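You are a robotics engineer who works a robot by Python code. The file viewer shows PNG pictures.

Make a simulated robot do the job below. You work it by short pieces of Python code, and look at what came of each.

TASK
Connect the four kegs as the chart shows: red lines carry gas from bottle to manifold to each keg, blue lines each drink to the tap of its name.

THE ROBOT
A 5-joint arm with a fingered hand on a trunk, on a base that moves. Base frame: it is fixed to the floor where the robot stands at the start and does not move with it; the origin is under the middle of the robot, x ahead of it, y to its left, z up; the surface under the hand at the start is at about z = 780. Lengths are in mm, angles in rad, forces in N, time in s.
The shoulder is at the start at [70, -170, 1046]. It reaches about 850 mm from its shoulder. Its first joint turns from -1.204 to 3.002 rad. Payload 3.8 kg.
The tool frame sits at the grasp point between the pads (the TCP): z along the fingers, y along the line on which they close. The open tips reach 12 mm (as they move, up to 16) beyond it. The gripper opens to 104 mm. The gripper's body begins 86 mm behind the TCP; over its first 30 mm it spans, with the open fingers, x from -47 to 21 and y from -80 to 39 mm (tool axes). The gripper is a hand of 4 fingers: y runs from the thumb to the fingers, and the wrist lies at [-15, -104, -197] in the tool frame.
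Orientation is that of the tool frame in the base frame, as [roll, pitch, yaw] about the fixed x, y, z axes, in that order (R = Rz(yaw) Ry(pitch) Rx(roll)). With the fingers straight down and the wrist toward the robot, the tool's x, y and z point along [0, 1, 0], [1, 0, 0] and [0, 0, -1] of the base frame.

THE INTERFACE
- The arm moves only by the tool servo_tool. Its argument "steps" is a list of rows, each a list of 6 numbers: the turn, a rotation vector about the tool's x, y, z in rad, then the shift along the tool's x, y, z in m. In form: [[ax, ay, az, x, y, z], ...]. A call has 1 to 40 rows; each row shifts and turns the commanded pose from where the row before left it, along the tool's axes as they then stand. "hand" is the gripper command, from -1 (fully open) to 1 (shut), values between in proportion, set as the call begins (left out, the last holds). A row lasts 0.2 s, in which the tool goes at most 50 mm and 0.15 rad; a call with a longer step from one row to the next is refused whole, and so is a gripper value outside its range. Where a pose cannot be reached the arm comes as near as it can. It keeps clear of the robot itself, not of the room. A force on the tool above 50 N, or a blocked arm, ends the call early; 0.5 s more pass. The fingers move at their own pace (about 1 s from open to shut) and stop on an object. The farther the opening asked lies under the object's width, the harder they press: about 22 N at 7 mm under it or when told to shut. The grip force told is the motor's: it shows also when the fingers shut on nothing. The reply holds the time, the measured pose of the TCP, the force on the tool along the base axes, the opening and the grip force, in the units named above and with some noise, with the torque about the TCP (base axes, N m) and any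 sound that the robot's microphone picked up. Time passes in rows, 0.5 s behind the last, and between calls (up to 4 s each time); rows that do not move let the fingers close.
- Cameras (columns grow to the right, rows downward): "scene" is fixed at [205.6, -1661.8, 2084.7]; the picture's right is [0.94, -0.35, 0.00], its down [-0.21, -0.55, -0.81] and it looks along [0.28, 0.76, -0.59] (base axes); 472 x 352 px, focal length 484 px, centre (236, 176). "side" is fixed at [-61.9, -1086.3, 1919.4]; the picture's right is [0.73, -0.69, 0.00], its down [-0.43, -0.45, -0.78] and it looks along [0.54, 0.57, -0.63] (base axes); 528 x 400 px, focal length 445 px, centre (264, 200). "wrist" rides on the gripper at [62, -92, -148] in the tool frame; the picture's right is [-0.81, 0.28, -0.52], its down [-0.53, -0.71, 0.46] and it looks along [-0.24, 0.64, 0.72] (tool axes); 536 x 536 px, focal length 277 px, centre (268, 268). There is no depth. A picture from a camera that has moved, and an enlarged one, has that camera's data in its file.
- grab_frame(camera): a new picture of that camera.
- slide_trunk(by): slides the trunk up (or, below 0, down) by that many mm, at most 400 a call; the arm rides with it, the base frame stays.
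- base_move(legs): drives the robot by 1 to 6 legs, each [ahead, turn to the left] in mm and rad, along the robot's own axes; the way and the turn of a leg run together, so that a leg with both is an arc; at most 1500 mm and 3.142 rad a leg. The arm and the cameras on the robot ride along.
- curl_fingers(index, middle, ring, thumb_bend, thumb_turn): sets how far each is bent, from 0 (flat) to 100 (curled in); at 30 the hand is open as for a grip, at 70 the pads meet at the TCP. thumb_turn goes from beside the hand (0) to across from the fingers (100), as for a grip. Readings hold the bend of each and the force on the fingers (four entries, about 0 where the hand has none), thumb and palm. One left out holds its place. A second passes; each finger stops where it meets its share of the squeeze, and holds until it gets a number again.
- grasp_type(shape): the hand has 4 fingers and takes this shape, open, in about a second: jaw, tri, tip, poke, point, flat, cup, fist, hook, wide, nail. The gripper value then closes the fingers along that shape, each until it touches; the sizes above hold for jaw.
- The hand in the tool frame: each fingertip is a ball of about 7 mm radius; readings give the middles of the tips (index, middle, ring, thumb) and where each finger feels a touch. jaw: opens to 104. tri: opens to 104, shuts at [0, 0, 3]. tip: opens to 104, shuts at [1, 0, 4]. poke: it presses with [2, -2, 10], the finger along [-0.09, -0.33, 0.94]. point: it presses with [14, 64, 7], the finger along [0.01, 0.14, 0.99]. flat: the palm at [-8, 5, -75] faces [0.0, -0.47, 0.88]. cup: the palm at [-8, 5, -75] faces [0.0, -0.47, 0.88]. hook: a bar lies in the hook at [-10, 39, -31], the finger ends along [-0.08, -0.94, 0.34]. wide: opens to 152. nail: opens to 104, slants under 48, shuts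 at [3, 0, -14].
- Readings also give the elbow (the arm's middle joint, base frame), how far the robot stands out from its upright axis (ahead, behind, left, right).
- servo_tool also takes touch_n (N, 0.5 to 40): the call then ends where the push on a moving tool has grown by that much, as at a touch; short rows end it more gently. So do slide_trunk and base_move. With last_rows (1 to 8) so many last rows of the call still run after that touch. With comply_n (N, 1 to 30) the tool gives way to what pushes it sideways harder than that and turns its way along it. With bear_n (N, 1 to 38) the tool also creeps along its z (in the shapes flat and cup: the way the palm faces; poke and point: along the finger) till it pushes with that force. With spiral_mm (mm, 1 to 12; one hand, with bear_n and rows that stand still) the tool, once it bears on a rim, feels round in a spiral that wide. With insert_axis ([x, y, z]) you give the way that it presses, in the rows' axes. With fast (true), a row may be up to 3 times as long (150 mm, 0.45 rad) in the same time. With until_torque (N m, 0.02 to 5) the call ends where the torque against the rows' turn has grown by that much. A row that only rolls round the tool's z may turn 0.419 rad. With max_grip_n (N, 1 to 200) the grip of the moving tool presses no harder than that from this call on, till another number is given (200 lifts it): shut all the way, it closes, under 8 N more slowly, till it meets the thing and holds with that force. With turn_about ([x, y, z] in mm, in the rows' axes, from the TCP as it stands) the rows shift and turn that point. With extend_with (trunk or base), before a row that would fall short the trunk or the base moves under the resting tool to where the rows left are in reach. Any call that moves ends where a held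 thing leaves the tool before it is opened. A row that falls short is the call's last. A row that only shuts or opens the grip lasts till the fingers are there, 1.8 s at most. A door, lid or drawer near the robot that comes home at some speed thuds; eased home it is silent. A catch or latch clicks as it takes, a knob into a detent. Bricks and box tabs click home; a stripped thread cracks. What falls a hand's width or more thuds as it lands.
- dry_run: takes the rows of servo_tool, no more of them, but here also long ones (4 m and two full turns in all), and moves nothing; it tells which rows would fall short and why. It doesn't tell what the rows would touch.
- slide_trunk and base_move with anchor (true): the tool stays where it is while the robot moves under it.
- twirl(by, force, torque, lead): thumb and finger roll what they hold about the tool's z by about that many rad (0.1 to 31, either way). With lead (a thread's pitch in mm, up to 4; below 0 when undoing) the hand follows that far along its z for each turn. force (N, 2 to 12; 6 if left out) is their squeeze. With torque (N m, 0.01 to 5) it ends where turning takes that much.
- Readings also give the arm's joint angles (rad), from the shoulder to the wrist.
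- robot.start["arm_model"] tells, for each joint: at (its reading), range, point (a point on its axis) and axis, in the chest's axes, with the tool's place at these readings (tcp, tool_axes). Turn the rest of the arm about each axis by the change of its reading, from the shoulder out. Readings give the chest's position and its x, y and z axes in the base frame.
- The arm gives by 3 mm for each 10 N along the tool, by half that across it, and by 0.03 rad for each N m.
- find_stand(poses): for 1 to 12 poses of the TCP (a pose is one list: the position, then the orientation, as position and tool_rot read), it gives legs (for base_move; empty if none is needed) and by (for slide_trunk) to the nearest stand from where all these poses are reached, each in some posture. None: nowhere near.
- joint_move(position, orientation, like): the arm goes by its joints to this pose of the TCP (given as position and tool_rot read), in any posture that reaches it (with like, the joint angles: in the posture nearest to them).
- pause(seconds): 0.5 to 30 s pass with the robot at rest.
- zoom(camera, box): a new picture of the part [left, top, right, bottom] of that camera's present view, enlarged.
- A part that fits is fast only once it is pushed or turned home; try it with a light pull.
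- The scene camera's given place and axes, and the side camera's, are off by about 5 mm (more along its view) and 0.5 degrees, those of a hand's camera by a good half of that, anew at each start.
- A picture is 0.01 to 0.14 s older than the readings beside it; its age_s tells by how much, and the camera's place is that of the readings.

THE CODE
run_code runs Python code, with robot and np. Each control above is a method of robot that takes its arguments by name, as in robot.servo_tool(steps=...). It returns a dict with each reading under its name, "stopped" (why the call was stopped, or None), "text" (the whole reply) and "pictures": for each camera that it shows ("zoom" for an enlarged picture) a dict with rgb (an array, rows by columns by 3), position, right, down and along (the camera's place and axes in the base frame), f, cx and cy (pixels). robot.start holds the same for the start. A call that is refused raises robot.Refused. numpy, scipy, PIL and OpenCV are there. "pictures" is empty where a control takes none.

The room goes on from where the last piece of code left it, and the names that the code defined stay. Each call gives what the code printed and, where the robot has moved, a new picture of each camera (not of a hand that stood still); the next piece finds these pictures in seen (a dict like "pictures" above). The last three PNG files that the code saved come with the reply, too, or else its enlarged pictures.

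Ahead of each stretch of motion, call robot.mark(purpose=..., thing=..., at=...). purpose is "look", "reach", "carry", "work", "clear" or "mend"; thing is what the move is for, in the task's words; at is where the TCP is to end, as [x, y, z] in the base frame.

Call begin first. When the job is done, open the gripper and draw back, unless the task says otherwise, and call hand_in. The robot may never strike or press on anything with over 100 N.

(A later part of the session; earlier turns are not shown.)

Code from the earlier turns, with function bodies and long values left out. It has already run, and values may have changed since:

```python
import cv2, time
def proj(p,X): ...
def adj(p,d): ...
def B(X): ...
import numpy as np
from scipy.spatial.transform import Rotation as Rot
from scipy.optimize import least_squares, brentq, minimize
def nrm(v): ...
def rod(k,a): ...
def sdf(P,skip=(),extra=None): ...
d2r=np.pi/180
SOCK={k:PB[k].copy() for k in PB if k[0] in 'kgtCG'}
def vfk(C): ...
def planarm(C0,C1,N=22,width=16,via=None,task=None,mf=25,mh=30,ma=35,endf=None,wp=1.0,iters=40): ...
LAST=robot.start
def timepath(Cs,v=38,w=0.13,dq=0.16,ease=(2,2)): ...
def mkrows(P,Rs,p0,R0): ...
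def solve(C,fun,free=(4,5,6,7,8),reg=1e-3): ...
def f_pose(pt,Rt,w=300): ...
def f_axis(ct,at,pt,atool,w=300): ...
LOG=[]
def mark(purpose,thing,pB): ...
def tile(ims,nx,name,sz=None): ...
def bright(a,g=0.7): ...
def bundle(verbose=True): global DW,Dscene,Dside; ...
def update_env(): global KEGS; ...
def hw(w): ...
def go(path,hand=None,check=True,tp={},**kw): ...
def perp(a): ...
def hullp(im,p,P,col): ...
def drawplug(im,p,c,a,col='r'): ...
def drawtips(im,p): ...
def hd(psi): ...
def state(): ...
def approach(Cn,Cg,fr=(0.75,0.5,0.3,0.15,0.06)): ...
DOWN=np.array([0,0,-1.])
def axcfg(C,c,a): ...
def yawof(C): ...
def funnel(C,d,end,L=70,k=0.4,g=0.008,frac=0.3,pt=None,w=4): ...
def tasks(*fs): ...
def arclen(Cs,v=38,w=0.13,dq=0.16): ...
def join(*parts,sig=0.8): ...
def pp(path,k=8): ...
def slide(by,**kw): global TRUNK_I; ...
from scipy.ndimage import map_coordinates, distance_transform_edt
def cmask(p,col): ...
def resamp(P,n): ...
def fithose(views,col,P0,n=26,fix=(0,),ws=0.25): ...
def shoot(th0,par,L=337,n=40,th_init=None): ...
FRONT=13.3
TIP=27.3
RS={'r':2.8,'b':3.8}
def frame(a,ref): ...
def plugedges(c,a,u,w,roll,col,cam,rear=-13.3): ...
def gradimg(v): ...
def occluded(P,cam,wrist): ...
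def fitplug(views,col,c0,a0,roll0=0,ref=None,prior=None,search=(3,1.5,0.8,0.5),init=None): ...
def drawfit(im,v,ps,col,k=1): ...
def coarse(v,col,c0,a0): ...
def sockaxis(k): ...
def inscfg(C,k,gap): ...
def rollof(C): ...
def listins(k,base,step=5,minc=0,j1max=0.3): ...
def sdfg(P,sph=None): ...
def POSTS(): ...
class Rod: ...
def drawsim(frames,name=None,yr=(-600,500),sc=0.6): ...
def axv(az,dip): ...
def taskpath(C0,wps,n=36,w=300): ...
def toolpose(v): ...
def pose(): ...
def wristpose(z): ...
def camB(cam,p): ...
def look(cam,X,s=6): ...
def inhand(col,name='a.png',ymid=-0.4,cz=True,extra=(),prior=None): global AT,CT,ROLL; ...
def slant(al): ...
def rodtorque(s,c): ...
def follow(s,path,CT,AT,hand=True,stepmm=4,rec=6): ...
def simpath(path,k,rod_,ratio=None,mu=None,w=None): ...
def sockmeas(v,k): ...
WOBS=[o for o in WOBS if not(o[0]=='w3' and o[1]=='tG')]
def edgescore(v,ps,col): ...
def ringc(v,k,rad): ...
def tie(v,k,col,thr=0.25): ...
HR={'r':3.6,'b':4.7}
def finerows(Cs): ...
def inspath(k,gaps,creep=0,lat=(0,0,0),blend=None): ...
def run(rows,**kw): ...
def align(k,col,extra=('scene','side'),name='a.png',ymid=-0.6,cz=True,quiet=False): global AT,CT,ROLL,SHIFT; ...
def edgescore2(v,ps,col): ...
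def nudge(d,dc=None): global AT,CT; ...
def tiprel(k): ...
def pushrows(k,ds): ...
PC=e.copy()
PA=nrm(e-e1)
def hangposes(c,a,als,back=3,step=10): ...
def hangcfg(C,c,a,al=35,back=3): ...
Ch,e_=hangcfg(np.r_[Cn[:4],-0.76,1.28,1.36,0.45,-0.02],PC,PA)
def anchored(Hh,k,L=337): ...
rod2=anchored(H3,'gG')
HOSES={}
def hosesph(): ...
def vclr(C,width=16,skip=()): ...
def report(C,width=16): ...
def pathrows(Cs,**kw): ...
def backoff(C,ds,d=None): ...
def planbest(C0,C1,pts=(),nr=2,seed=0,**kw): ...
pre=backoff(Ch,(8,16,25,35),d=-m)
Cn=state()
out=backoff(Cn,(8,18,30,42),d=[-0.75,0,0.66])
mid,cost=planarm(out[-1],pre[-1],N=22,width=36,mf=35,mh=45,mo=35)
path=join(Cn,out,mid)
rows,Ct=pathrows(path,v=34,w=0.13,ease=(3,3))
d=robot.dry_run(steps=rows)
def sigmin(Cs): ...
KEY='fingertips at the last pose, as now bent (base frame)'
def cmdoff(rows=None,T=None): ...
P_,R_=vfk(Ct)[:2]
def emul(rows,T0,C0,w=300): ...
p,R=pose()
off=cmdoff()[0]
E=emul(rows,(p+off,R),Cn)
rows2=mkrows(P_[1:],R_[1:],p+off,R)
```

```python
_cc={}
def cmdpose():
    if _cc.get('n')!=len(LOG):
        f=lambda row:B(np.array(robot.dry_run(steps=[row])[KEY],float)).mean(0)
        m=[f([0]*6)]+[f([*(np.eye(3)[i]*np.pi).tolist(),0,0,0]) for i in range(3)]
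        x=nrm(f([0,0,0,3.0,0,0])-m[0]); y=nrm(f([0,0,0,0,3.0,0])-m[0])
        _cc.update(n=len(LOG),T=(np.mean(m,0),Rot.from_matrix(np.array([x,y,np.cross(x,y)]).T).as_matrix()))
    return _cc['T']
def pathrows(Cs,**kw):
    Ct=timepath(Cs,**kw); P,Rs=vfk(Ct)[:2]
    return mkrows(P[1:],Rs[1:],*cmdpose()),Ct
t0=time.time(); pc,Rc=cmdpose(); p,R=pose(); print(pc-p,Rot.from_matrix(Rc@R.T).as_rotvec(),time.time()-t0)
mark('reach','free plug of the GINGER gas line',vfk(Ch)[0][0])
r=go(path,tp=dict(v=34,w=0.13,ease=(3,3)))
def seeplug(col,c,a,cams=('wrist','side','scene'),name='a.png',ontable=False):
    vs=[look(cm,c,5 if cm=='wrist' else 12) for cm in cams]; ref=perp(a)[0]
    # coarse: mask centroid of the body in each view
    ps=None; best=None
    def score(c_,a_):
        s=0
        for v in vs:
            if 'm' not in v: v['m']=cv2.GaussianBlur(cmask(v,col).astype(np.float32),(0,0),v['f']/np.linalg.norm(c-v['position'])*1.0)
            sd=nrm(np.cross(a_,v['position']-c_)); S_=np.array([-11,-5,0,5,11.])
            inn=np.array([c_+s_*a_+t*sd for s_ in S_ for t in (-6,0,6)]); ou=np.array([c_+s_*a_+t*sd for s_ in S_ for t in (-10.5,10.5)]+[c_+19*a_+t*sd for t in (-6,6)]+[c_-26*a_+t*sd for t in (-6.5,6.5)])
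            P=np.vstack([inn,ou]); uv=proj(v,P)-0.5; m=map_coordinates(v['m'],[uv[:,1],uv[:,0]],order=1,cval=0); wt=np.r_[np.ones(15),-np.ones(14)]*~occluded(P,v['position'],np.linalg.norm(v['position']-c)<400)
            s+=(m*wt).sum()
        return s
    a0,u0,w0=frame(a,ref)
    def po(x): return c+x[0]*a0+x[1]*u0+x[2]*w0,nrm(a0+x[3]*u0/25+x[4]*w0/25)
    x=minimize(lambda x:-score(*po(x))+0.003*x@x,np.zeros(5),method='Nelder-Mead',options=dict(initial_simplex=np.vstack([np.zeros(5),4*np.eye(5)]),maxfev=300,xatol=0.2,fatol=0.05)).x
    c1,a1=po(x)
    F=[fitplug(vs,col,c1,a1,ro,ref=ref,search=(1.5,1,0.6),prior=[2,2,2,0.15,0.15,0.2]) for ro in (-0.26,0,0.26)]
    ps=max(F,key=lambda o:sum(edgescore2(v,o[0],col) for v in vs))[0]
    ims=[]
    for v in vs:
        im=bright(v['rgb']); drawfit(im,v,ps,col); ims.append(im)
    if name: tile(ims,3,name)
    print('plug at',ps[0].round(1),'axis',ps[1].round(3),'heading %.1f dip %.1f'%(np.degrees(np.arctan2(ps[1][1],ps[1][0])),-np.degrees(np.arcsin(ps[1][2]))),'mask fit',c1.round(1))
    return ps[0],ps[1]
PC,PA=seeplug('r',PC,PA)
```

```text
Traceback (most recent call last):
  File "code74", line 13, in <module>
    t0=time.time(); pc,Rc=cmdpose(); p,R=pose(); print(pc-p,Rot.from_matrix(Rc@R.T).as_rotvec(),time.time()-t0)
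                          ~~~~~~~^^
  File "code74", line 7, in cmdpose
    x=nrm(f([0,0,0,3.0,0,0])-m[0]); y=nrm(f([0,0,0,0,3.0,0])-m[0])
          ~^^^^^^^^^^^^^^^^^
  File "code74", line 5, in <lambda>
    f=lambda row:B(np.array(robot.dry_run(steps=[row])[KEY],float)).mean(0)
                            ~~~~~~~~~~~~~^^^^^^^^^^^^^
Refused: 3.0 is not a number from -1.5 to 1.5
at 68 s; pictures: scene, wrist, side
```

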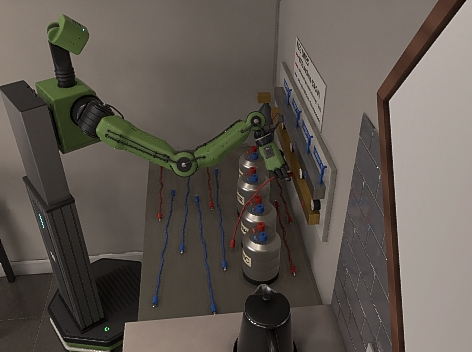

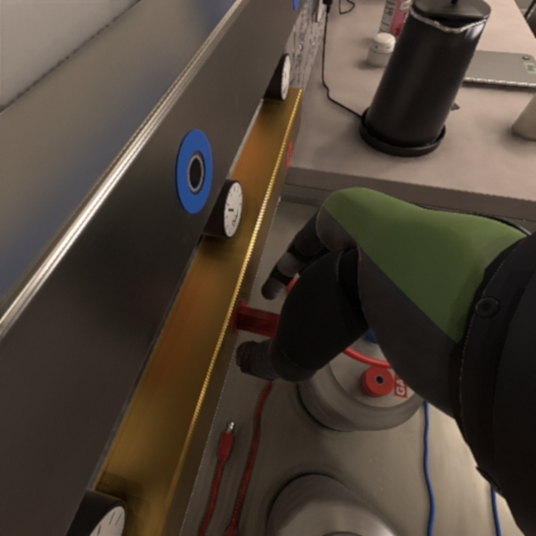

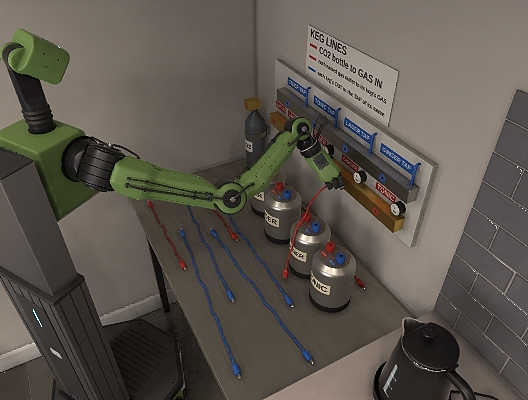

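```python
def cmdpose():
    if _cc.get('n')!=len(LOG):
        f=lambda *rows:B(np.array(robot.dry_run(steps=list(rows))[KEY],float)).mean(0)
        m=[f([0]*6)]+[f(*[[*(np.eye(3)[i]*np.pi/3).tolist(),0,0,0]]*3) for i in range(3)]
        x=nrm(f([0,0,0,1.0,0,0])-m[0]); y=nrm(f([0,0,0,0,1.0,0])-m[0])
        _cc.update(n=len(LOG),T=(np.mean(m,0),Rot.from_matrix(np.array([x,y,np.cross(x,y)]).T).as_matrix()))
    return _cc['T']
def seeplug(col,c,a,cams=('wrist','side','scene'),name='a.png'):
    c=np.array(c,float); vs=[look(cm,c,5 if cm=='wrist' else 12) for cm in cams]; ref=perp(a)[0]
    def pts(v,c_,a_):
        sd=nrm(np.cross(a_,v['position']-c_)); S_=np.array([-11,-5,0,5,11.])
        return np.array([c_+s_*a_+t*sd for s_ in S_ for t in (-6,0,6)]+[c_+s_*a_+t*sd for s_ in S_ for t in (-10.5,10.5)]+[c_+19*a_+t*sd for t in (-6,6)]+[c_-26*a_+t*sd for t in (-6.5,6.5)])
    for v in vs:
        v['m']=cv2.GaussianBlur(cmask(v,col).astype(np.float32),(0,0),v['f']/np.linalg.norm(c-v['position'])*1.0)
        v['wt']=np.r_[np.ones(15),-np.ones(14)]*~occluded(pts(v,c,a),v['position'],np.linalg.norm(v['position']-c)<400)
    def score(c_,a_):
        s=0
        for v in vs:
            uv=proj(v,pts(v,c_,a_))-0.5; s+=(map_coordinates(v['m'],[uv[:,1],uv[:,0]],order=1,cval=0)*v['wt']).sum()
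        return s
    a0,u0,w0=frame(a,ref)
    def po(x): return c+x[0]*a0+x[1]*u0+x[2]*w0,nrm(a0+x[3]*u0/25+x[4]*w0/25)
    x=minimize(lambda x:-score(*po(x))+0.003*x@x,np.zeros(5),method='Nelder-Mead',options=dict(initial_simplex=np.vstack([np.zeros(5),4*np.eye(5)]),maxfev=300,xatol=0.2,fatol=0.05)).x
    c1,a1=po(x)
    F=[fitplug(vs,col,c1,a1,ro,ref=ref,search=(1.5,1,0.6),prior=[2,2,2,0.15,0.15,0.2]) for ro in (-0.26,0,0.26)]
    ps=max(F,key=lambda o:sum(edgescore2(v,o[0],col) for v in vs))[0]
    ims=[]
    for v in vs:
        im=bright(v['rgb']); drawfit(im,v,ps,col); ims.append(im)
    if name: tile(ims,len(ims),name)
    print('plug at',ps[0].round(1),'axis',ps[1].round(3),'heading %.1f dip %.1f'%(np.degrees(np.arctan2(ps[1][1],ps[1][0])),-np.degrees(np.arcsin(ps[1][2]))),'mask fit',c1.round(1))
    return ps[0],ps[1]
t0=time.time(); pc,Rc=cmdpose(); p,R=pose(); print(pc-p,Rot.from_matrix(Rc@R.T).as_rotvec(),time.time()-t0)
assert np.linalg.norm(pc-p)<6
mark('reach','free plug of the GINGER gas line',vfk(Ch)[0][0])
r=go(path,tp=dict(v=34,w=0.13,ease=(3,3)))
PC,PA=seeplug('r',PC,PA)
```

```text
[-2.73387032 -0.35945938  0.10471678] [ 0.00241268  0.00562693 -0.00501152] 2.703939437866211
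t 75.2 stop None | p [ 706.7 -234.9  820.9] F [ 0.6 -0.3  0.1] T [-0.01, 0.02, -0.01] w 37.4 gf 0.1 | base [142.6  60.3] 31.45 h 1271.3 q [-0.834  1.319  1.267  0.744  0.01 ] | model err [ 1.8 -1.9 -0.5] [-0.001  0.001 -0.   ]
    {"joints allow a turn about the tool's z of": [0.0, 0.0]}
   rows 35 miss [ 1.3 -2.2 -0.8] [ 0.03  0.08 -0.31] dq [-0.305  0.002 -0.002 -0.004  0.001  0.003]
plug at [ 743.7 -229.8  808.8] axis [-0.132 -0.031 -0.991] heading -166.7 dip 82.2 mask fit [ 743.1 -230.7  807.3]
at 75 s; pictures: scene, wrist, side, a.png
```

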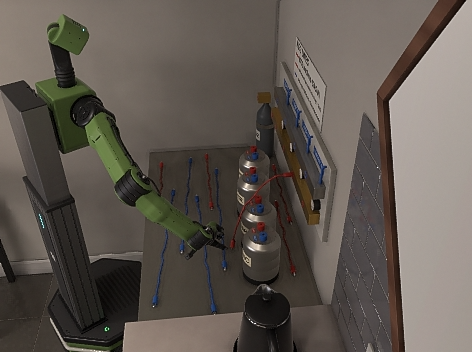

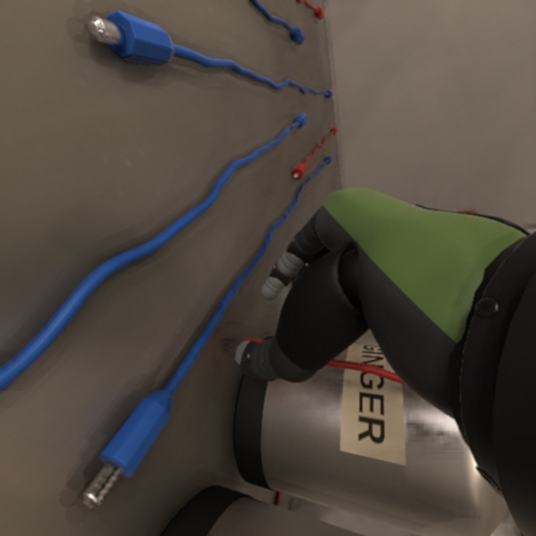

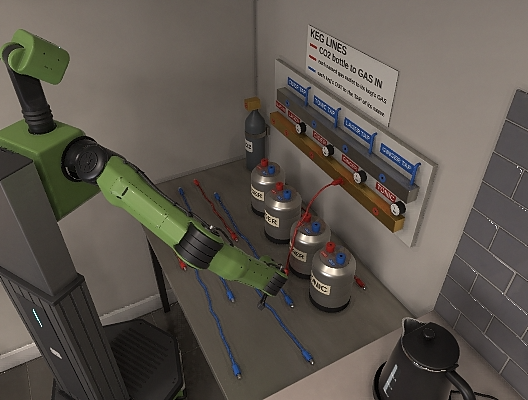

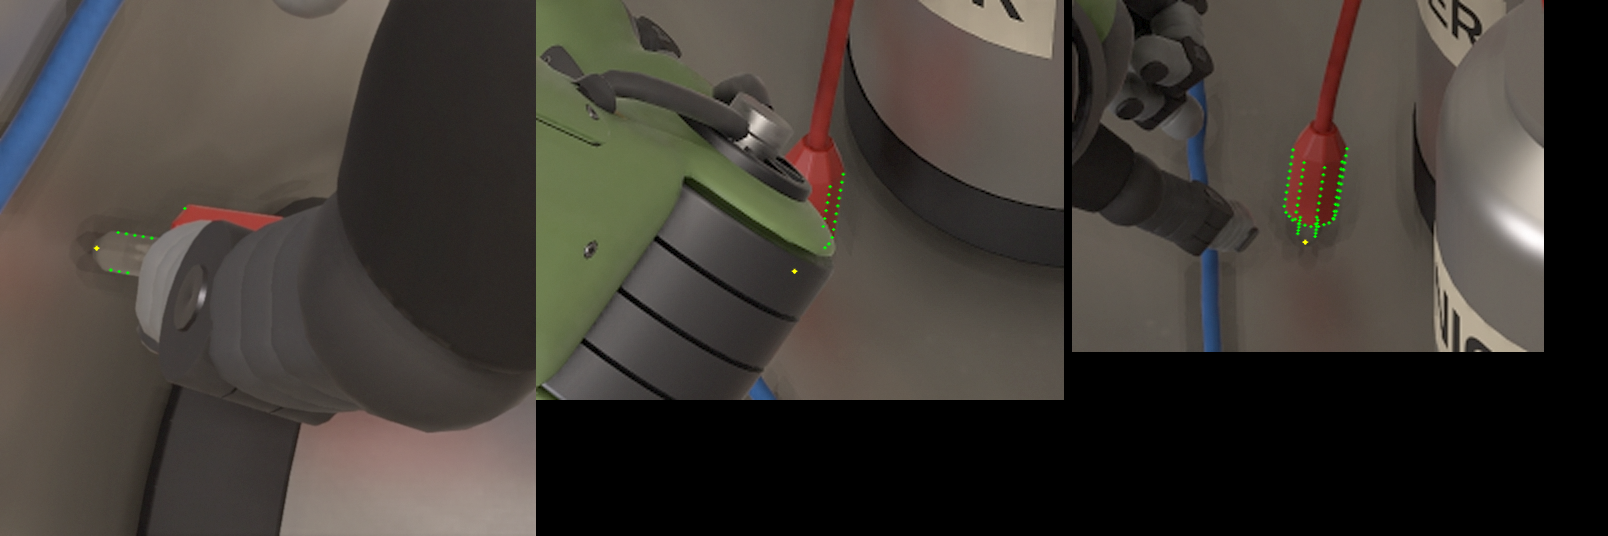

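```python
def mdir(al): return np.array([-np.sin(al*d2r),0,np.cos(al*d2r)])
PIN=np.array([0.7,-0.3,3.2])
def hangcfg(C,c,a,al=35,back=3,deep=1.2):
    at=slant(al); return solve(C,f_axis(c,a,PIN+back*at-deep*mdir(al),at))
Cn=state(); Ch,e_=hangcfg(np.r_[Cn[:4],Ch[4:]],PC,PA); print(e_,yawof(Ch))
path=join(approach(Cn,Ch,fr=(0.66,0.33)),sig=0.2); print(report(path,30))
r=go(path,hw(30),tp=dict(v=14,w=0.08))
r=run([[0]*6],hand=1); print(r['finger forces'],r['fingertips'])
CT,AT=PIN+3*slant(35)-1.2*mdir(35),slant(35)
vs,ps,ims=inhand('r')
```

```text
0.00010600362897677856 3.222817026176997
fing 23@7 hand 62@7 arm 101@6 body 296@0 self 254@7 cam 90@7 hose 2@7 jlim 0.32
t 76.6 stop None | p [ 744.2 -230.2  815. ] F [-0.1  0.6 -0.3] T [-0.03, -0.02, -0.03] w 29.2 gf 0.1 | base [142.6  60.3] 31.45 h 1271.1 q [-0.703  1.215  1.3    0.532 -0.049] | model err [ 1.1 -1.3 -0.2] [-0.  0. -0.]
    {"joints allow a turn about the tool's z of": [0.0, 0.0]}
   rows 5 miss [ 0.9 -0.8  0.7] [-0.04  0.02  0.07] dq [-0.17  -0.     0.004 -0.003  0.004  0.003]
t 78.1 stop None | p [ 744.2 -230.1  815.4] F [ 0.1 -0.6  0.7] T [-0.02, 0.04, 0.0] w 11.6 gf 22.1 | base [142.5  60.4] 31.45 h 1271.1 q [-0.703  1.215  1.299  0.534 -0.051] | model err [ 1.2 -1.2  0.1] [-0.     0.001 -0.002]
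    {'mean force': [-0.36, -0.17, 0.12], 'touch': [[2.6, 8.8, 2.9], None, None, [1.9, -5.5, 0.6]], "joints allow a turn about the tool's z of": [0.0, 0.0]}
[17.5, 0.1, 0.0, 0.0, 17.2, 0.0] [[1.1, 12.9, 3.2], [-7.8, -2.9, -52.7], [-24.4, -7.9, -60.2], [0.3, -10.2, 2.3]]
plug in hand: c [ 7.1 -0.4 -0. ] slant 19.5 yaw -1.1 roll 8 tip [32.8 -0.9  9.1] sd [0.28 0.57 0.93 0.02 0.03 0.03] cost 0.05
at 78 s; pictures: scene, wrist, side, a.png
```

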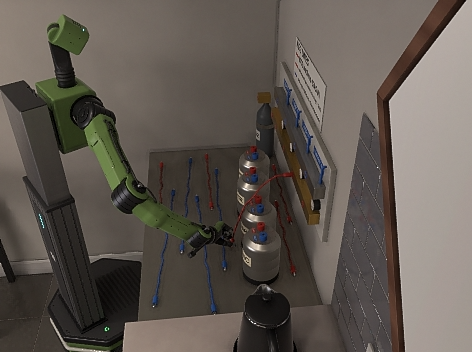

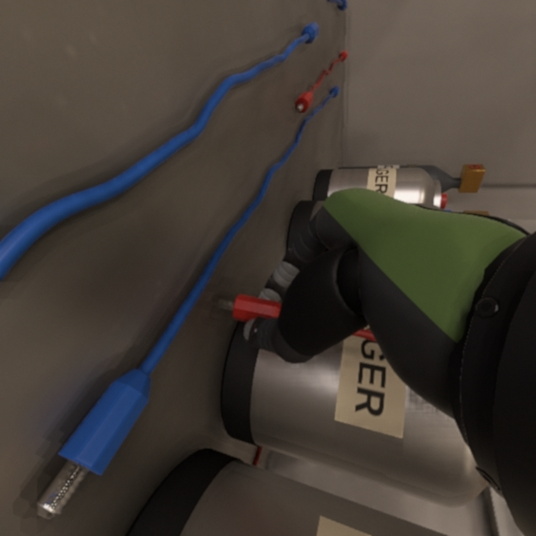

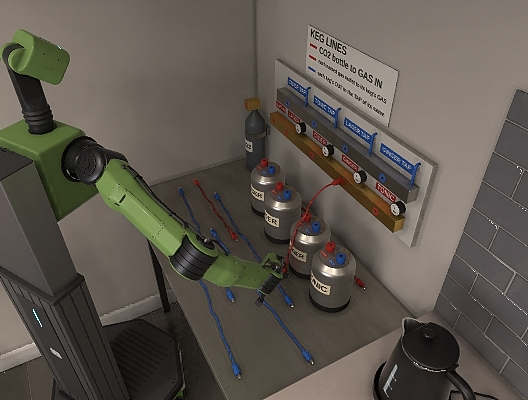

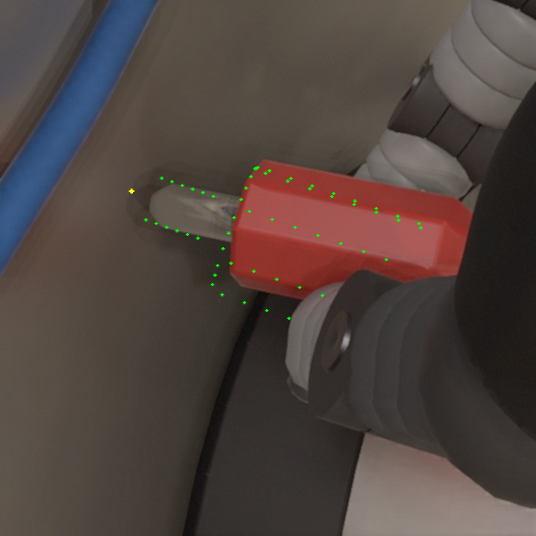

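```python
def coarse(v,col,c0,a0,nb=3):
    ref=pose()[1][:,1]; a0,u0,w0=frame(a0,ref); gx,gy=gradimg(v); best=[]; cam=v['position']
    gx2=cv2.GaussianBlur(gx,(0,0),2.0); gy2=cv2.GaussianBlur(gy,(0,0),2.0); m=cv2.GaussianBlur(cmask(v,col).astype(np.float32),(0,0),2); H_,W_=m.shape
    S,Z=np.meshgrid(np.arange(-8,8.1,0.5),np.arange(-7,7.1,0.5)); S=S.ravel(); Z=Z.ravel(); off=S[:,None]*a0+Z[:,None]*w0
    def samp(img,P):
        q=np.round(proj(v,P[None]+off[:,None])-0.5).astype(int); return img[np.clip(q[...,1],0,H_-1),np.clip(q[...,0],0,W_-1)]
    for an in np.arange(-0.4,0.41,0.04):
        a=rod(u0,an)@a0; sd=nrm(np.cross(a,cam-c0)); tw=nrm(np.cross(sd,a)); tw*=np.sign(tw@(cam-c0)); sg=np.sign(sd@u0); sd*=sg
        # outline: index-side edge, front rim, stub sides
        rim=lambda t,s:c0+s*a+t*sd+np.sqrt(max(8.2**2-t*t,0))*tw*(1 if (cam-c0)@a<FRONT else -1)
        E=[(c0+s*a+8.2*sd,a) for s in (11,8,5,2,-1,-4)]+[(c0+s*a-8.2*sd,a) for s in (12,10.5)]+[(rim(t,FRONT),sd) for t in (-7,-5.5,-4,4,5.5,7)]+[(c0+s*a+g*RS[col]*sd,a) for s in (18,21,24) for g in (1,-1)]
        P=np.array([e[0] for e in E]); T=np.array([e[1] for e in E]); uv=proj(v,P); tt=proj(v,P+0.1*T)-uv; tt/=np.linalg.norm(tt,axis=1)[:,None]
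        g=np.tanh(np.linalg.norm(samp(gx2,P)*(-tt[None,:,1:])+samp(gy2,P)*tt[None,:,:1],axis=-1)/0.15).mean(1)
        inn=np.array([c0+s*a+7*sd for s in (11,7,3,-1,-5)]+[rim(t,FRONT-1.3) for t in (-6.5,-4,4,6.5)]); ou=np.array([c0+s*a+9.7*sd for s in (11,7,3,-1,-5)]+[rim(t,FRONT+1.5) for t in (-7,-5,5,7)]+[c0+12*a-9.7*sd])
        g=g+0.8*(samp(m,inn).mean(1)-samp(m,ou).mean(1))-0.002*(S**2+Z**2)-0.5*an**2
        j=g.argmax(); best.append((g[j],S[j],Z[j],an))
    g,s,z,an=max(best); return c0+s*a0+z*w0,rod(u0,an)@a0
GRIP_I=len(LOG)-1
def pinchmid():
    ys=[]
    for r in LOG[max(GRIP_I,len(LOG)-3):]:
        ys.append((r['fingertips'][0][1]+r['fingertips'][3][1])/2); t=r.get('touch')
        if t and t[0] and t[3]: ys.append((t[0][1]+t[3][1])/2)
    return float(np.mean(ys))
def inhand(col,name='a.png',cz=True):
    global CT,AT,ROLL
    p,R=pose(); v=look('wrist',p+R@(CT+AT*10),5)
    c0=CT.copy(); c0[1]=pinchmid(); a0=AT.copy(); a0[1]=0; a0=nrm(a0)
    c0,a0=coarse(v,col,p+R@c0,R@a0) if cz else (p+R@c0,R@a0)
    ps,x,sd,cost=max([fitplug([v],col,c0,a0,ro,ref=R[:,1],search=(1.2,0.7,0.4)) for ro in (-0.3,-0.15,0,0.15,0.3)],key=lambda o:edgescore(v,o[0],col))
    CT=R.T@(ps[0]-p); AT=R.T@ps[1]; ROLL=ps[4]
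    print('in hand',CT.round(1),'slant %.1f yaw %.1f roll %.0f'%(np.degrees(np.arctan2(AT[2],AT[0])),np.degrees(np.arcsin(AT[1])),ROLL/d2r),'score %.2f'%edgescore(v,ps,col))
    im=bright(v['rgb']); drawfit(im,v,ps,col)
    if name: tile([im],1,name)
    return [v],ps,[im]
CT,AT=PIN+3*slant(35)-1.2*mdir(35),slant(35)
vs,ps,ims=inhand('r'); print(ps[0],ps[1],pinchmid())
```

```text
in hand [ 6.5  1.7 -2.4] slant 35.3 yaw 0.3 roll 20 score 0.91
[ 737.82280984 -228.73296414  812.21474519] [-0.1269529  -0.02694944 -0.99154258] 1.5000000000000004
at 78 s; pictures: a.png
```

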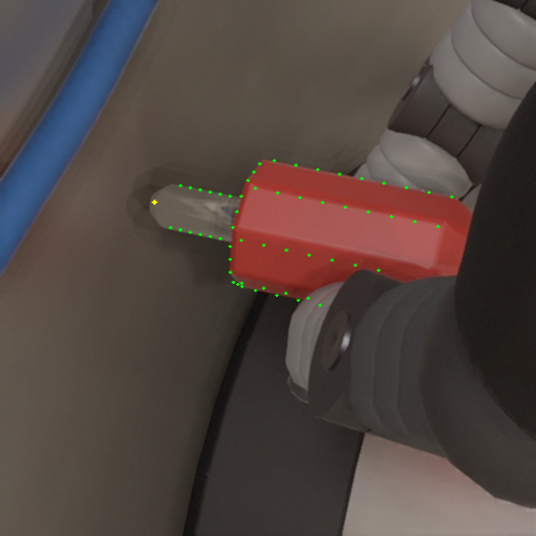

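```python
c_,a_=seeplug('r',ps[0],ps[1]); p,R=pose(); print(R.T@(c_-p),R.T@a_)
```

```text
plug at [ 740.6 -226.6  810.4] axis [-0.172 -0.062 -0.983] heading -160.1 dip 79.5 mask fit [ 740.5 -226.1  811.6]
[5.75864713 3.71706633 0.87883781] [ 0.84248881 -0.02766879  0.53800284]
at 78 s; pictures: a.png
```

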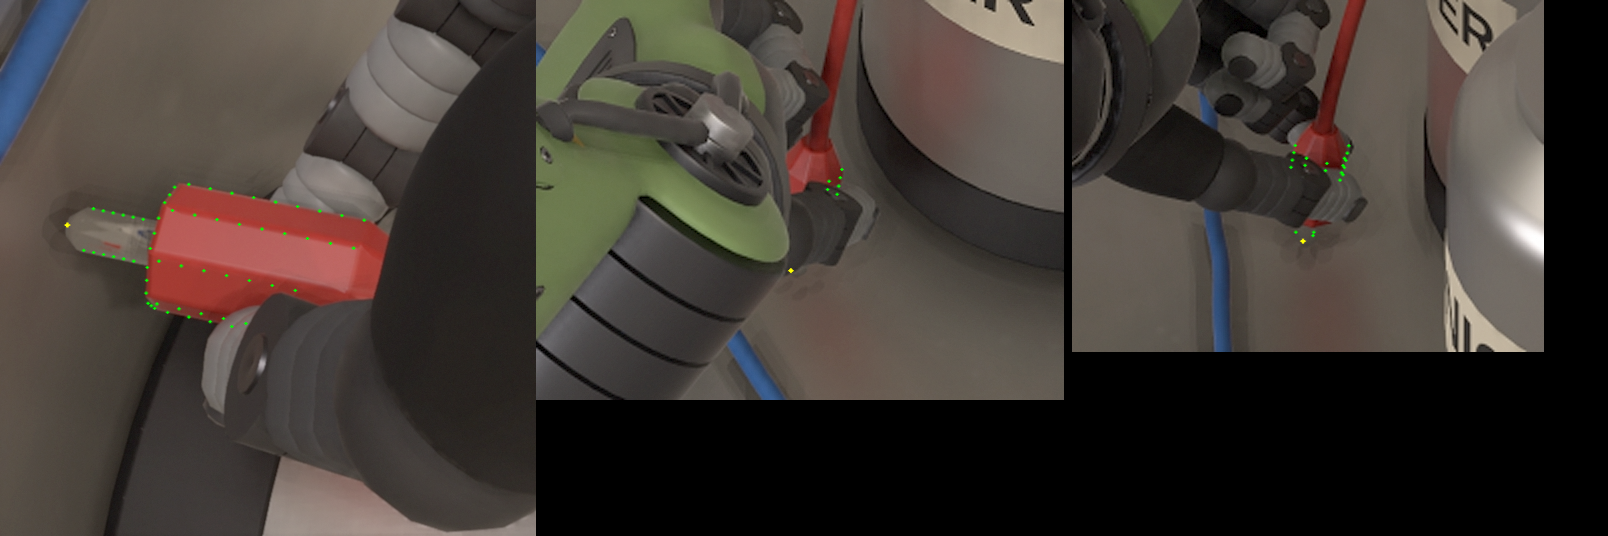

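```python
v=look('wrist',c_+a_*6,6); p,R=pose()
for rv in (8.66,8.5):
  RV=rv
  for y0 in (1.5,5.5):
    los=nrm(c_-v['position']); c0=c_+los*(y0-3.7)/0.5
    F=[fitplug([v],'r',c0,a_,ro,ref=R[:,1],search=(0.6,0.4,0.3,0.3),prior=[6,20,20,0.1,0.3,0.15]) for ro in (0.2,0.35,0.5)]
    ps,x,sd,cost=max(F,key=lambda o:edgescore(v,o[0],'r')); print(rv,y0,(R.T@(ps[0]-p)).round(1),(R.T@ps[1]).round(3),round(ps[4]/d2r),sd.round(2),round(cost,3),round(edgescore(v,ps,'r'),3))
RV=8.66
im=cv2.resize(bright(v['rgb']),None,fx=2,fy=2,interpolation=cv2.INTER_CUBIC); drawfit(im,v,ps,'r',2); tile([im[200:800]],1,'a.png')
```

```text
8.66 1.5 [5.  5.6 3.8] [ 0.833 -0.02   0.553] 29 [0.57 1.06 1.61 0.02 0.03 0.02] 0.026 0.922
8.66 5.5 [5.  5.7 4. ] [ 0.833 -0.021  0.553] 29 [0.56 1.05 1.6  0.02 0.03 0.02] 0.024 0.921
8.5 1.5 [5.8 3.8 0.9] [ 0.831 -0.019  0.556] 29 [0.57 1.07 1.62 0.02 0.04 0.02] 0.019 0.928
8.5 5.5 [5.7 3.8 1. ] [ 0.832 -0.02   0.555] 29 [0.57 1.06 1.62 0.02 0.04 0.02] 0.019 0.928
at 78 s; pictures: a.png
```

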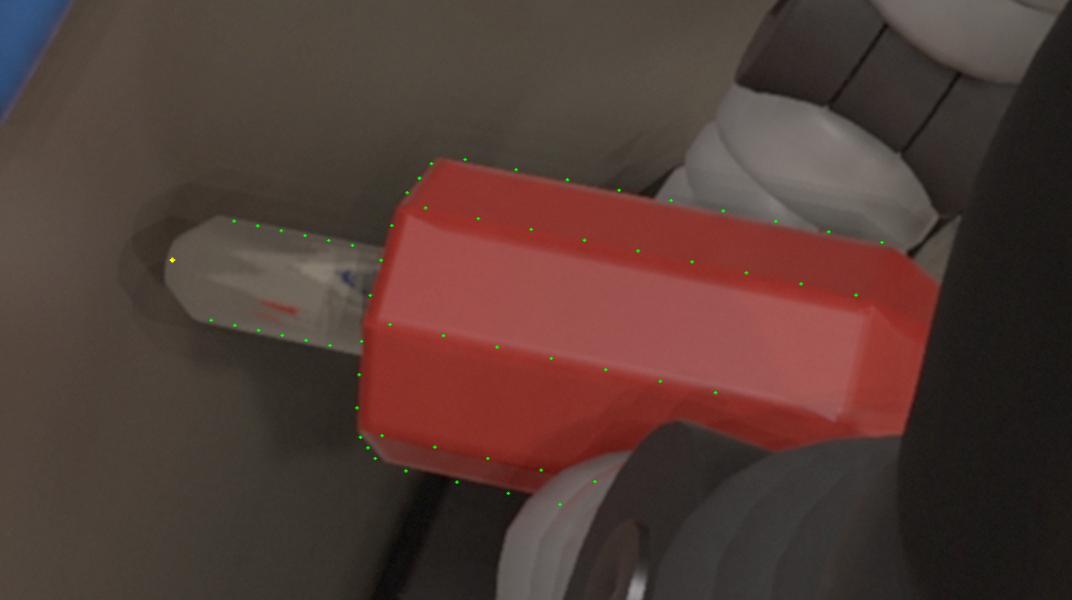

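```python
RV=8.5; RS={'r':2.95,'b':3.95}; PRI=[6,2.5,6,0.06,0.3,0.15]
def wristfit(v,col,p,R,cz=True):
    c0=CT.copy(); a0=AT.copy()
    c0,a0=coarse(v,col,p+R@c0,R@a0) if cz else (p+R@c0,R@a0)
    F=[]
    for ro in (-0.3,-0.1,0.1,0.3):
        ps,x,sd,cost=fitplug([v],col,c0,a0,ro,ref=R[:,1],search=(1.0,0.7),prior=[6,0.8,6,0.05,0.3,0.15])
        F.append(fitplug([v],col,c0,a0,ro,ref=R[:,1],search=(0.5,0.4,0.3),prior=PRI,init=x))
    return max(F,key=lambda o:edgescore(v,o[0],col)),c0,a0
def descr(): return 'in hand %s slant %.1f yaw %.1f'%(CT.round(1),np.degrees(np.arctan2(AT[2],AT[0])),np.degrees(np.arcsin(AT[1])))
def inhand(col,name='a.png',cz=True):
    global CT,AT,ROLL
    p,R=pose(); v=look('wrist',p+R@(CT+AT*9),6); (ps,x,sd,cost),c0,a0=wristfit(v,col,p,R,cz)
    CT=R.T@(ps[0]-p); AT=R.T@ps[1]; ROLL=ps[4]; print(descr(),'roll %.0f score %.2f'%(ROLL/d2r,edgescore(v,ps,col)),'pinch mid %.1f'%pinchmid())
    im=bright(v['rgb']); drawfit(im,v,ps,col)
    if name: tile([im],1,name)
    return [v],ps,[im]
def align(k,col,extra=('scene','side'),name='a.png',cz=True,joint=True):
    global CT,AT,ROLL,SHIFT
    p,R=pose(); tip=p+R@(CT+AT*TIP); cen=p+R@(CT+AT*2); gap=np.linalg.norm(cen-SOCK[k])
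    s=float(np.clip(536/(277/185*(gap+20)),2.5,6)); v=look('wrist',(cen+SOCK[k])/2,s)
    fx=[look(cm,(tip+SOCK[k])/2-sockaxis(k)*6,16) for cm in extra]
    v,sh,sc=tie(v,k,col,0.4); msg='hole: wrist %s %.2f'%(None if sh is None else sh.round(1),sc); SHIFT=np.zeros(3) if sh is None else sh; p=p+SHIFT
    (ps,x,sd,cost),c0,a0=wristfit(v,col,p,R,cz)
    msg+=' | wrist only tip %s score %.2f'%((ps[0]+TIP*ps[1]-SOCK[k]).round(1),edgescore(v,ps,col)); vs=[v]
    for cm,f in zip(extra,fx):
        f2,sh2,sc=tie(f,k,col,0.55); vs.append(f2 if sh2 is not None and np.linalg.norm(sh2)<1.5 else f); msg+=' | %s %s'%(cm,None if sh2 is None else sh2.round(1))
    if extra and joint: ps,x,sd,cost=fitplug(vs,col,c0,a0,ps[4]-x[5],ref=R[:,1],search=(0.7,0.5),init=x,prior=PRI)
    CT=R.T@(ps[0]-p); AT=R.T@ps[1]; ROLL=ps[4]; print(msg)
    print(descr(),'| tip - hole',(ps[0]+TIP*ps[1]-SOCK[k]).round(1),'axis',ps[1].round(3))
    ims=[]
    for v_ in vs:
        im=bright(v_['rgb']); drawfit(im,v_,ps,col); u,w=proj(v_,SOCK[k]); cv2.drawMarker(im,(int(u),int(w)),(0,255,255),cv2.MARKER_CROSS,7,1); ims.append(im)
    if name: tile(ims,len(ims),name)
    return ps
CT=R.T@(c_-p); AT=nrm([0.832,-0.02,0.555]); Cn=state(); HOSES.pop('gG')
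pa=taskpath(Cn,[([737,-230,890],a_),([752,-245,1005],DOWN),([810,-222,1058],DOWN),(SOCK['kGg']+[0,0,TIP+14],DOWN)]); pp(pa,6)
fr,rd=simpath(pa,'kGg',rod2); print(rd.X[::3].round().T)
```

```text
ik err 0.0 max joint step 0.07
fing 23@8 hand 50@7 arm 86@5 body 296@0 self 254@0 cam 90@19 hose 99@0 jlim 0.36 rows 14
[[   0  741 -227  810  -15   -5  -99   74    3  -68  -70  122  130   53   -5]
 [   7  738 -229  878  -18   -6  -98   65   30  -70  -78  143  114  100   -3]
 [  14  736 -239  942  -10   -4  -99   59   50  -63  -78  151   96  138  -13]
 [  21  753 -245 1006    0    0 -100   58   60  -55  -71  158   83  159  -17]
 [  28  800 -228 1056    0    0 -100   63   54  -55  -58  164   84  151    0]
 [  35  843 -188 1033    0    0 -100   74   39  -55  -52  161  105  111   12]]
free end (array([ 951., -186., 1083.]), array([ 1., -0.,  0.])) torque about y [-0.01 -0.14 -0.21 -0.24 -0.24 -0.21 -0.17 -0.16 -0.18 -0.18 -0.27 -0.34]
[[ 843.  833.  798.  776.  807.  850.  885.  929.  976.]
 [-188. -189. -179. -138. -109. -129. -166. -186. -187.]
 [1006. 1058. 1091. 1100. 1084. 1074. 1078. 1083. 1083.]]
at 78 s; pictures: none, as the robot has not moved
```

```python
mark('carry','free plug of the gas line to the GINGER keg GAS post',vfk(inscfg(pa[-1],'kGg',-14)[0])[0][0])
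r=go(pa,tp=dict(v=26,w=0.11,ease=(2,4))); print(r['finger forces'],r.get('touch'))
ps=align('kGg','r')
```

```text
t 82.1 stop None | p [ 847.  -190.  1038.2] F [ 0.3 -0.   0.6] T [-0.02, -0.03, 0.03] w 11.4 gf 21.9 | base [142.4  60.4] 31.45 h 1271.7 q [-0.524  1.611  1.051  1.112  0.115] | model err [ 1.5 -0.1  0.1] [-0.001  0.003  0.   ]
    {'touch': [[1.8, 8.8, 1.1], None, None, [1.8, -5.0, 1.1]], "joints allow a turn about the tool's z of": [0.175, -0.175]}
   rows 17 miss [ 0.4 -0.1  0.4] [-0.29  0.2   0.02] dq [ 0.545 -0.003  0.002 -0.003  0.002 -0.001]
[17.5, 0.0, 0.1, 0.0, 17.6, 0.1] [[1.8, 8.8, 1.1], None, None, [1.8, -5.0, 1.1]]
hole: wrist [ 1.7 -1.3 -0.6] 1.06 | wrist only tip [ 6.1 -0.4 13.3] score 0.90 | scene [-0.1  0.  -0. ] | side None
in hand [5.6 4.3 1.9] slant 39.7 yaw -4.4 | tip - hole [ 5.6 -1.2 13.3] axis [ 0.117 -0.007 -0.993]
at 83 s; pictures: scene, wrist, side, a.png
```

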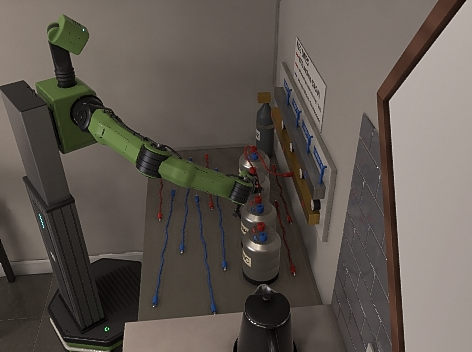

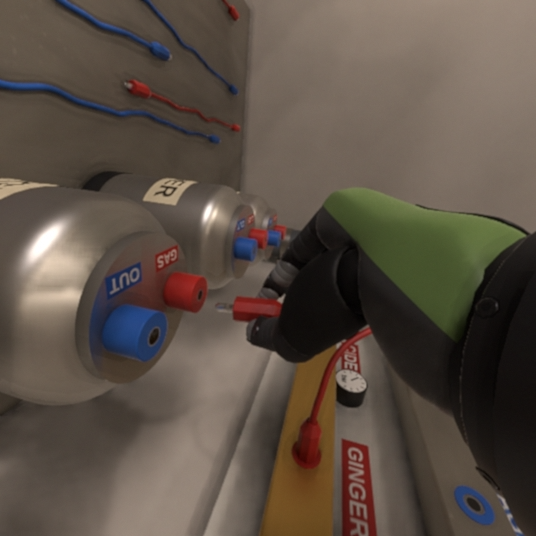

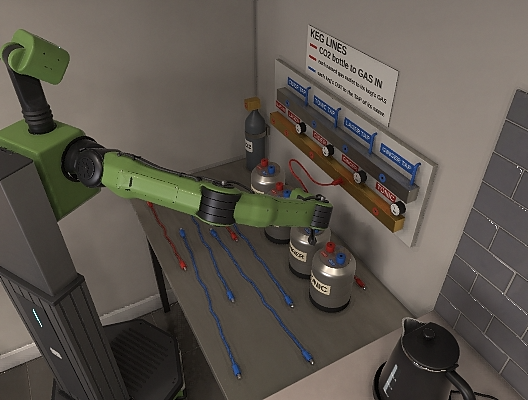

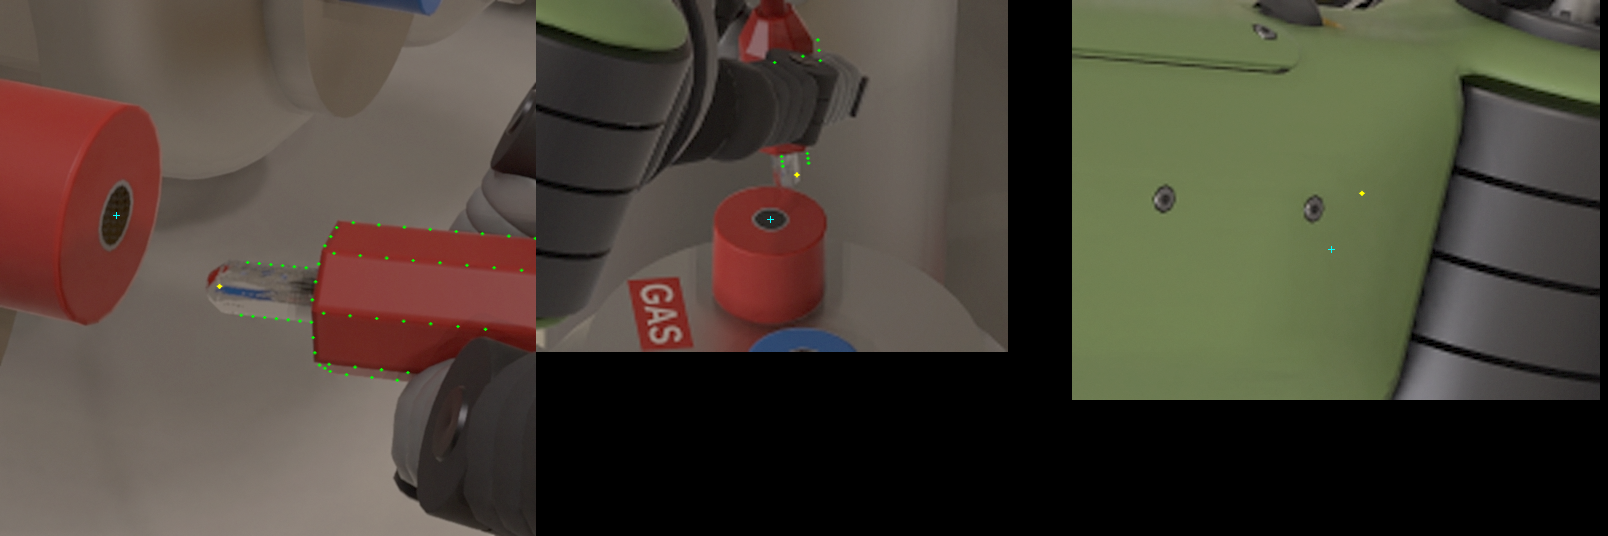

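```python
USED={'gG'}
def colof(k): return 'b' if (k[0]=='t' or k[-1]=='o') else 'r'
def visible(k,v):
    d=SOCK[k]-v['position']; L=np.linalg.norm(d)
    if d@v['along']<0.55*L or (d/L)@sockaxis(k)<0.25: return False
    f0=camB('wrist',robot.start['pictures']['wrist']); u,w=proj(f0,SOCK[k])
    if not(15<u<521 and 15<w<521): return False
    if cv2.pointPolygonTest(HANDPOLY,(float(u),float(w)),True)>-8: return False
    t=np.linspace(0.05,1-14/L,25)[:,None]; return sdf(v['position']+t*d,extra=POSTS())[0].min()>0
HANDPOLY=np.array([[335,186],[400,200],[536,228],[536,536],[505,536],[470,470],[440,390],[375,330],[300,368],[245,350],[240,325],[262,285],[300,225]],np.float32)
def localize(vid=None,keys=None,name=None,maxd=520):
    v0=camB('wrist',robot.start['pictures']['wrist']); obs=[]; ims=[]
    for k in keys or SOCK:
        if not keys and (k in USED or np.linalg.norm(SOCK[k]-v0['position'])>maxd or not visible(k,v0)): continue
        dist=np.linalg.norm(SOCK[k]-v0['position']); v=look('wrist',SOCK[k],6 if dist>130 else 4); uv,s=ringc(v,k,HR[colof(k)])
        im=bright(v['rgb']); cv2.circle(im,(int(uv[0]),int(uv[1])),2,(0,255,0),-1); x=int(np.clip(uv[0]-70,0,396));y=int(np.clip(uv[1]-70,0,396)); im=im[y:y+140,x:x+140].copy(); cv2.putText(im,'%s %.2f'%(k,s),(3,14),0,0.45,(255,255,255),1); ims.append(im)
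        if s>0.45: obs.append((k,v,uv))
    def f(x): return np.concatenate([(proj(adj(v,x),SOCK[k])-uv)*np.linalg.norm(SOCK[k]-v['position'])/v['f']/0.2 for k,v,uv in obs]+[x[:3]/2,x[3:]/0.003])
    s=least_squares(f,np.zeros(6),x_scale=[1,1,1,.003,.003,.003],loss='soft_l1'); p,R=pose(); sh=s.x[:3]+np.cross(s.x[3:],p-v0['position'])
    print('holes',[o[0] for o in obs],'tool shift',sh.round(1),'rot',s.x[3:].round(4),'res',np.abs(s.fun[:-6]).max().round(1) if obs else None)
    if vid:
        for k,v,uv in obs: WOBS.append((vid,k,v['raw'],uv[0],uv[1],R))
    if name and ims: tile(ims,8,name)
    return s.x,sh
x,sh=localize('w4',name='a.png')
for o in ('w3',): pass
bundle(); update_env()
x,sh=localize()
```

```text
holes ['kGg', 'kGo'] tool shift [ 1.1 -2.4 -0.3] rot [ 0.0001 -0.0001 -0.0007] res 0.2
cost 9.470023579252487 298 DW [-3.1053  0.1868  1.2704 -0.0034  0.0016  0.0023] +- [0.6276 0.563  1.1852 0.0019 0.0014 0.0021] z [ 991.5 1083.6 1203.2  789.6]
[[ 0.1636 -0.2302  0.0586  0.0011 -0.0003 -0.0007]
 [ 0.095   0.5706 -0.5526  0.0006  0.0004  0.0007]
 [ 0.0336  0.1977 -0.3151 -0.0008  0.0009 -0.    ]
 [-0.9297 -0.0359  0.8155 -0.0016  0.0003 -0.0005]
 [ 0.3195 -0.3721  0.0478  0.0001 -0.0003 -0.0007]]
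{'CO2': [925.2, 408.6, 1090.9], 'GASIN': [964.4, 253.4, 1083.6], 'gL': [964.1, 153.5, 1083.6], 'gC': [963.6, -16.2, 1083.6], 'gG': [963.1, -185.8, 1083.6], 'gT': [962.4, -355.4, 1083.5], 'tC': [964.1, 153.8, 1203.2], 'tT': [963.7, -16.0, 1203.2], 'tL': [963.2, -185.7, 1203.1], 'tG': [962.5, -355.4, 1203.2], 'kLg': [872.7, 153.3, 991.5], 'kLo': [872.6, 101.4, 991.5], 'kCg': [848.1, -1.4, 991.5], 'kCo': [847.9, -53.3, 991.6], 'kGg': [841.8, -187.0, 991.5], 'kGo': [841.5, -238.8, 991.6], 'kTg': [830.0, -333.8, 991.6], 'kTo': [829.9, -385.7, 991.5]}
holes ['tL', 'kGg', 'kGo'] tool shift [-0.5 -1.8  0.9] rot [-0.0004 -0.0022  0.0001] res 0.3
at 88 s; pictures: a.png
```

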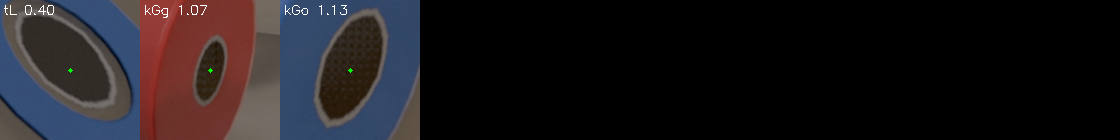

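```python
def align(k,col,extra=('scene','side'),name='a.png',cz=True,joint=True,loc=True,vid=None):
    global CT,AT,ROLL,SHIFT
    x0=np.zeros(6)
    if loc: x0,sh0=localize(vid)
    p,R=pose(); tip=p+R@(CT+AT*TIP); cen=p+R@(CT+AT*2); gap=np.linalg.norm(cen-SOCK[k])
    s=float(np.clip(536/(277/185*(gap+20)),2.5,6)); v=look('wrist',(cen+SOCK[k])/2,s)
    fx=[look(cm,(tip+SOCK[k])/2-sockaxis(k)*6,16) for cm in extra]
    SHIFT=sh0 if loc else np.zeros(3); v['position']=v['position']+SHIFT
    v,sh,sc=tie(v,k,col,0.4); msg='hole: wrist %s %.2f'%(None if sh is None else sh.round(1),sc)
    if sh is not None: SHIFT=SHIFT+sh
    p=p+SHIFT
    (ps,x,sd,cost),c0,a0=wristfit(v,col,p,R,cz)
    msg+=' | wrist only tip %s score %.2f'%((ps[0]+TIP*ps[1]-SOCK[k]).round(1),edgescore(v,ps,col)); vs=[v]
    for cm,f in zip(extra,fx):
        f2,sh2,sc=tie(f,k,col,0.55); vs.append(f2 if sh2 is not None and np.linalg.norm(sh2)<1.5 else f); msg+=' | %s %s'%(cm,None if sh2 is None else sh2.round(1))
    if extra and joint: ps,x,sd,cost=fitplug(vs,col,c0,a0,ps[4]-x[5],ref=R[:,1],search=(0.7,0.5),init=x,prior=PRI)
    CT=R.T@(ps[0]-p); AT=R.T@ps[1]; ROLL=ps[4]; print(msg)
    print(descr(),'| tip - hole',(ps[0]+TIP*ps[1]-SOCK[k]).round(1),'axis',ps[1].round(3))
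    ims=[]
    for v_ in vs:
        im=bright(v_['rgb']); drawfit(im,v_,ps,col); u,w=proj(v_,SOCK[k]); cv2.drawMarker(im,(int(u),int(w)),(0,255,255),cv2.MARKER_CROSS,7,1); ims.append(im)
    if name: tile(ims,len(ims),name)
    return ps
ps=align('kGg','r',extra=('scene',))
```

```text
holes ['tL', 'kGg', 'kGo'] tool shift [-0.5 -1.8  0.9] rot [-0.0002 -0.0024 -0.0003] res 0.3
hole: wrist [ 0.1 -0.1 -0.1] 1.09 | wrist only tip [ 4.8 -2.9 13.8] score 0.91 | scene [-0.1 -0.  -0. ]
in hand [5.7 4.3 3.1] slant 38.3 yaw -5.8 | tip - hole [ 4.9 -2.8 13.7] axis [ 0.107 -0.04  -0.993]
at 88 s; pictures: a.png
```

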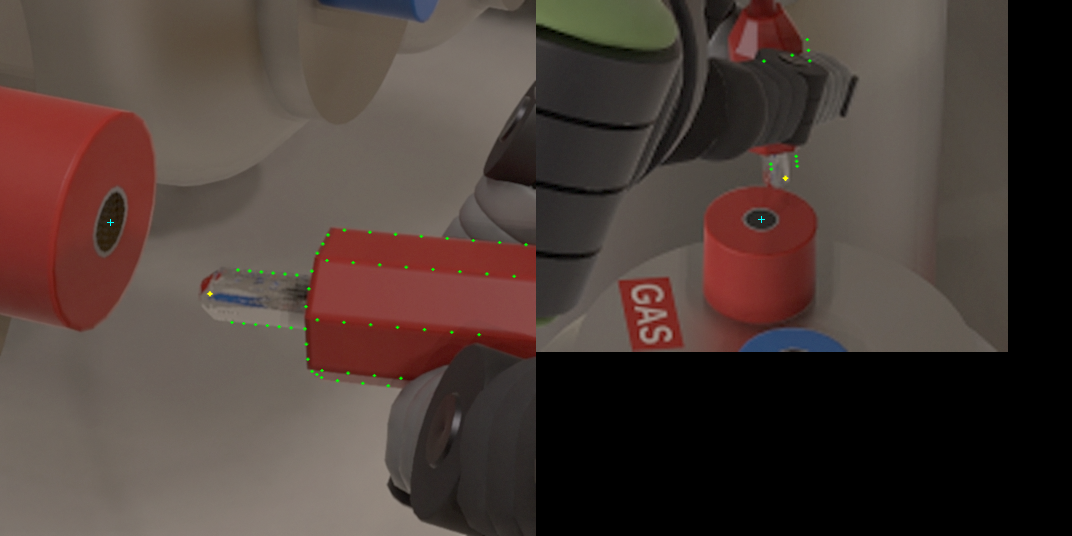

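```python
RV=8.38; RS={'r':2.9,'b':3.9}
ps=align('kGg','r',extra=('scene',),joint=False)
```

```text
holes ['tL', 'kGg', 'kGo'] tool shift [-0.5 -1.8  0.9] rot [-0.0002 -0.0024 -0.0003] res 0.3
hole: wrist [ 0.1 -0.1 -0.1] 1.06 | wrist only tip [ 5.9 -1.1 13.1] score 0.88 | scene [-0.1 -0.  -0.1]
in hand [5.5 5.6 4.6] slant 39.0 yaw -6.1 | tip - hole [ 5.9 -1.1 13.1] axis [ 0.119 -0.04  -0.992]
at 88 s; pictures: a.png
```

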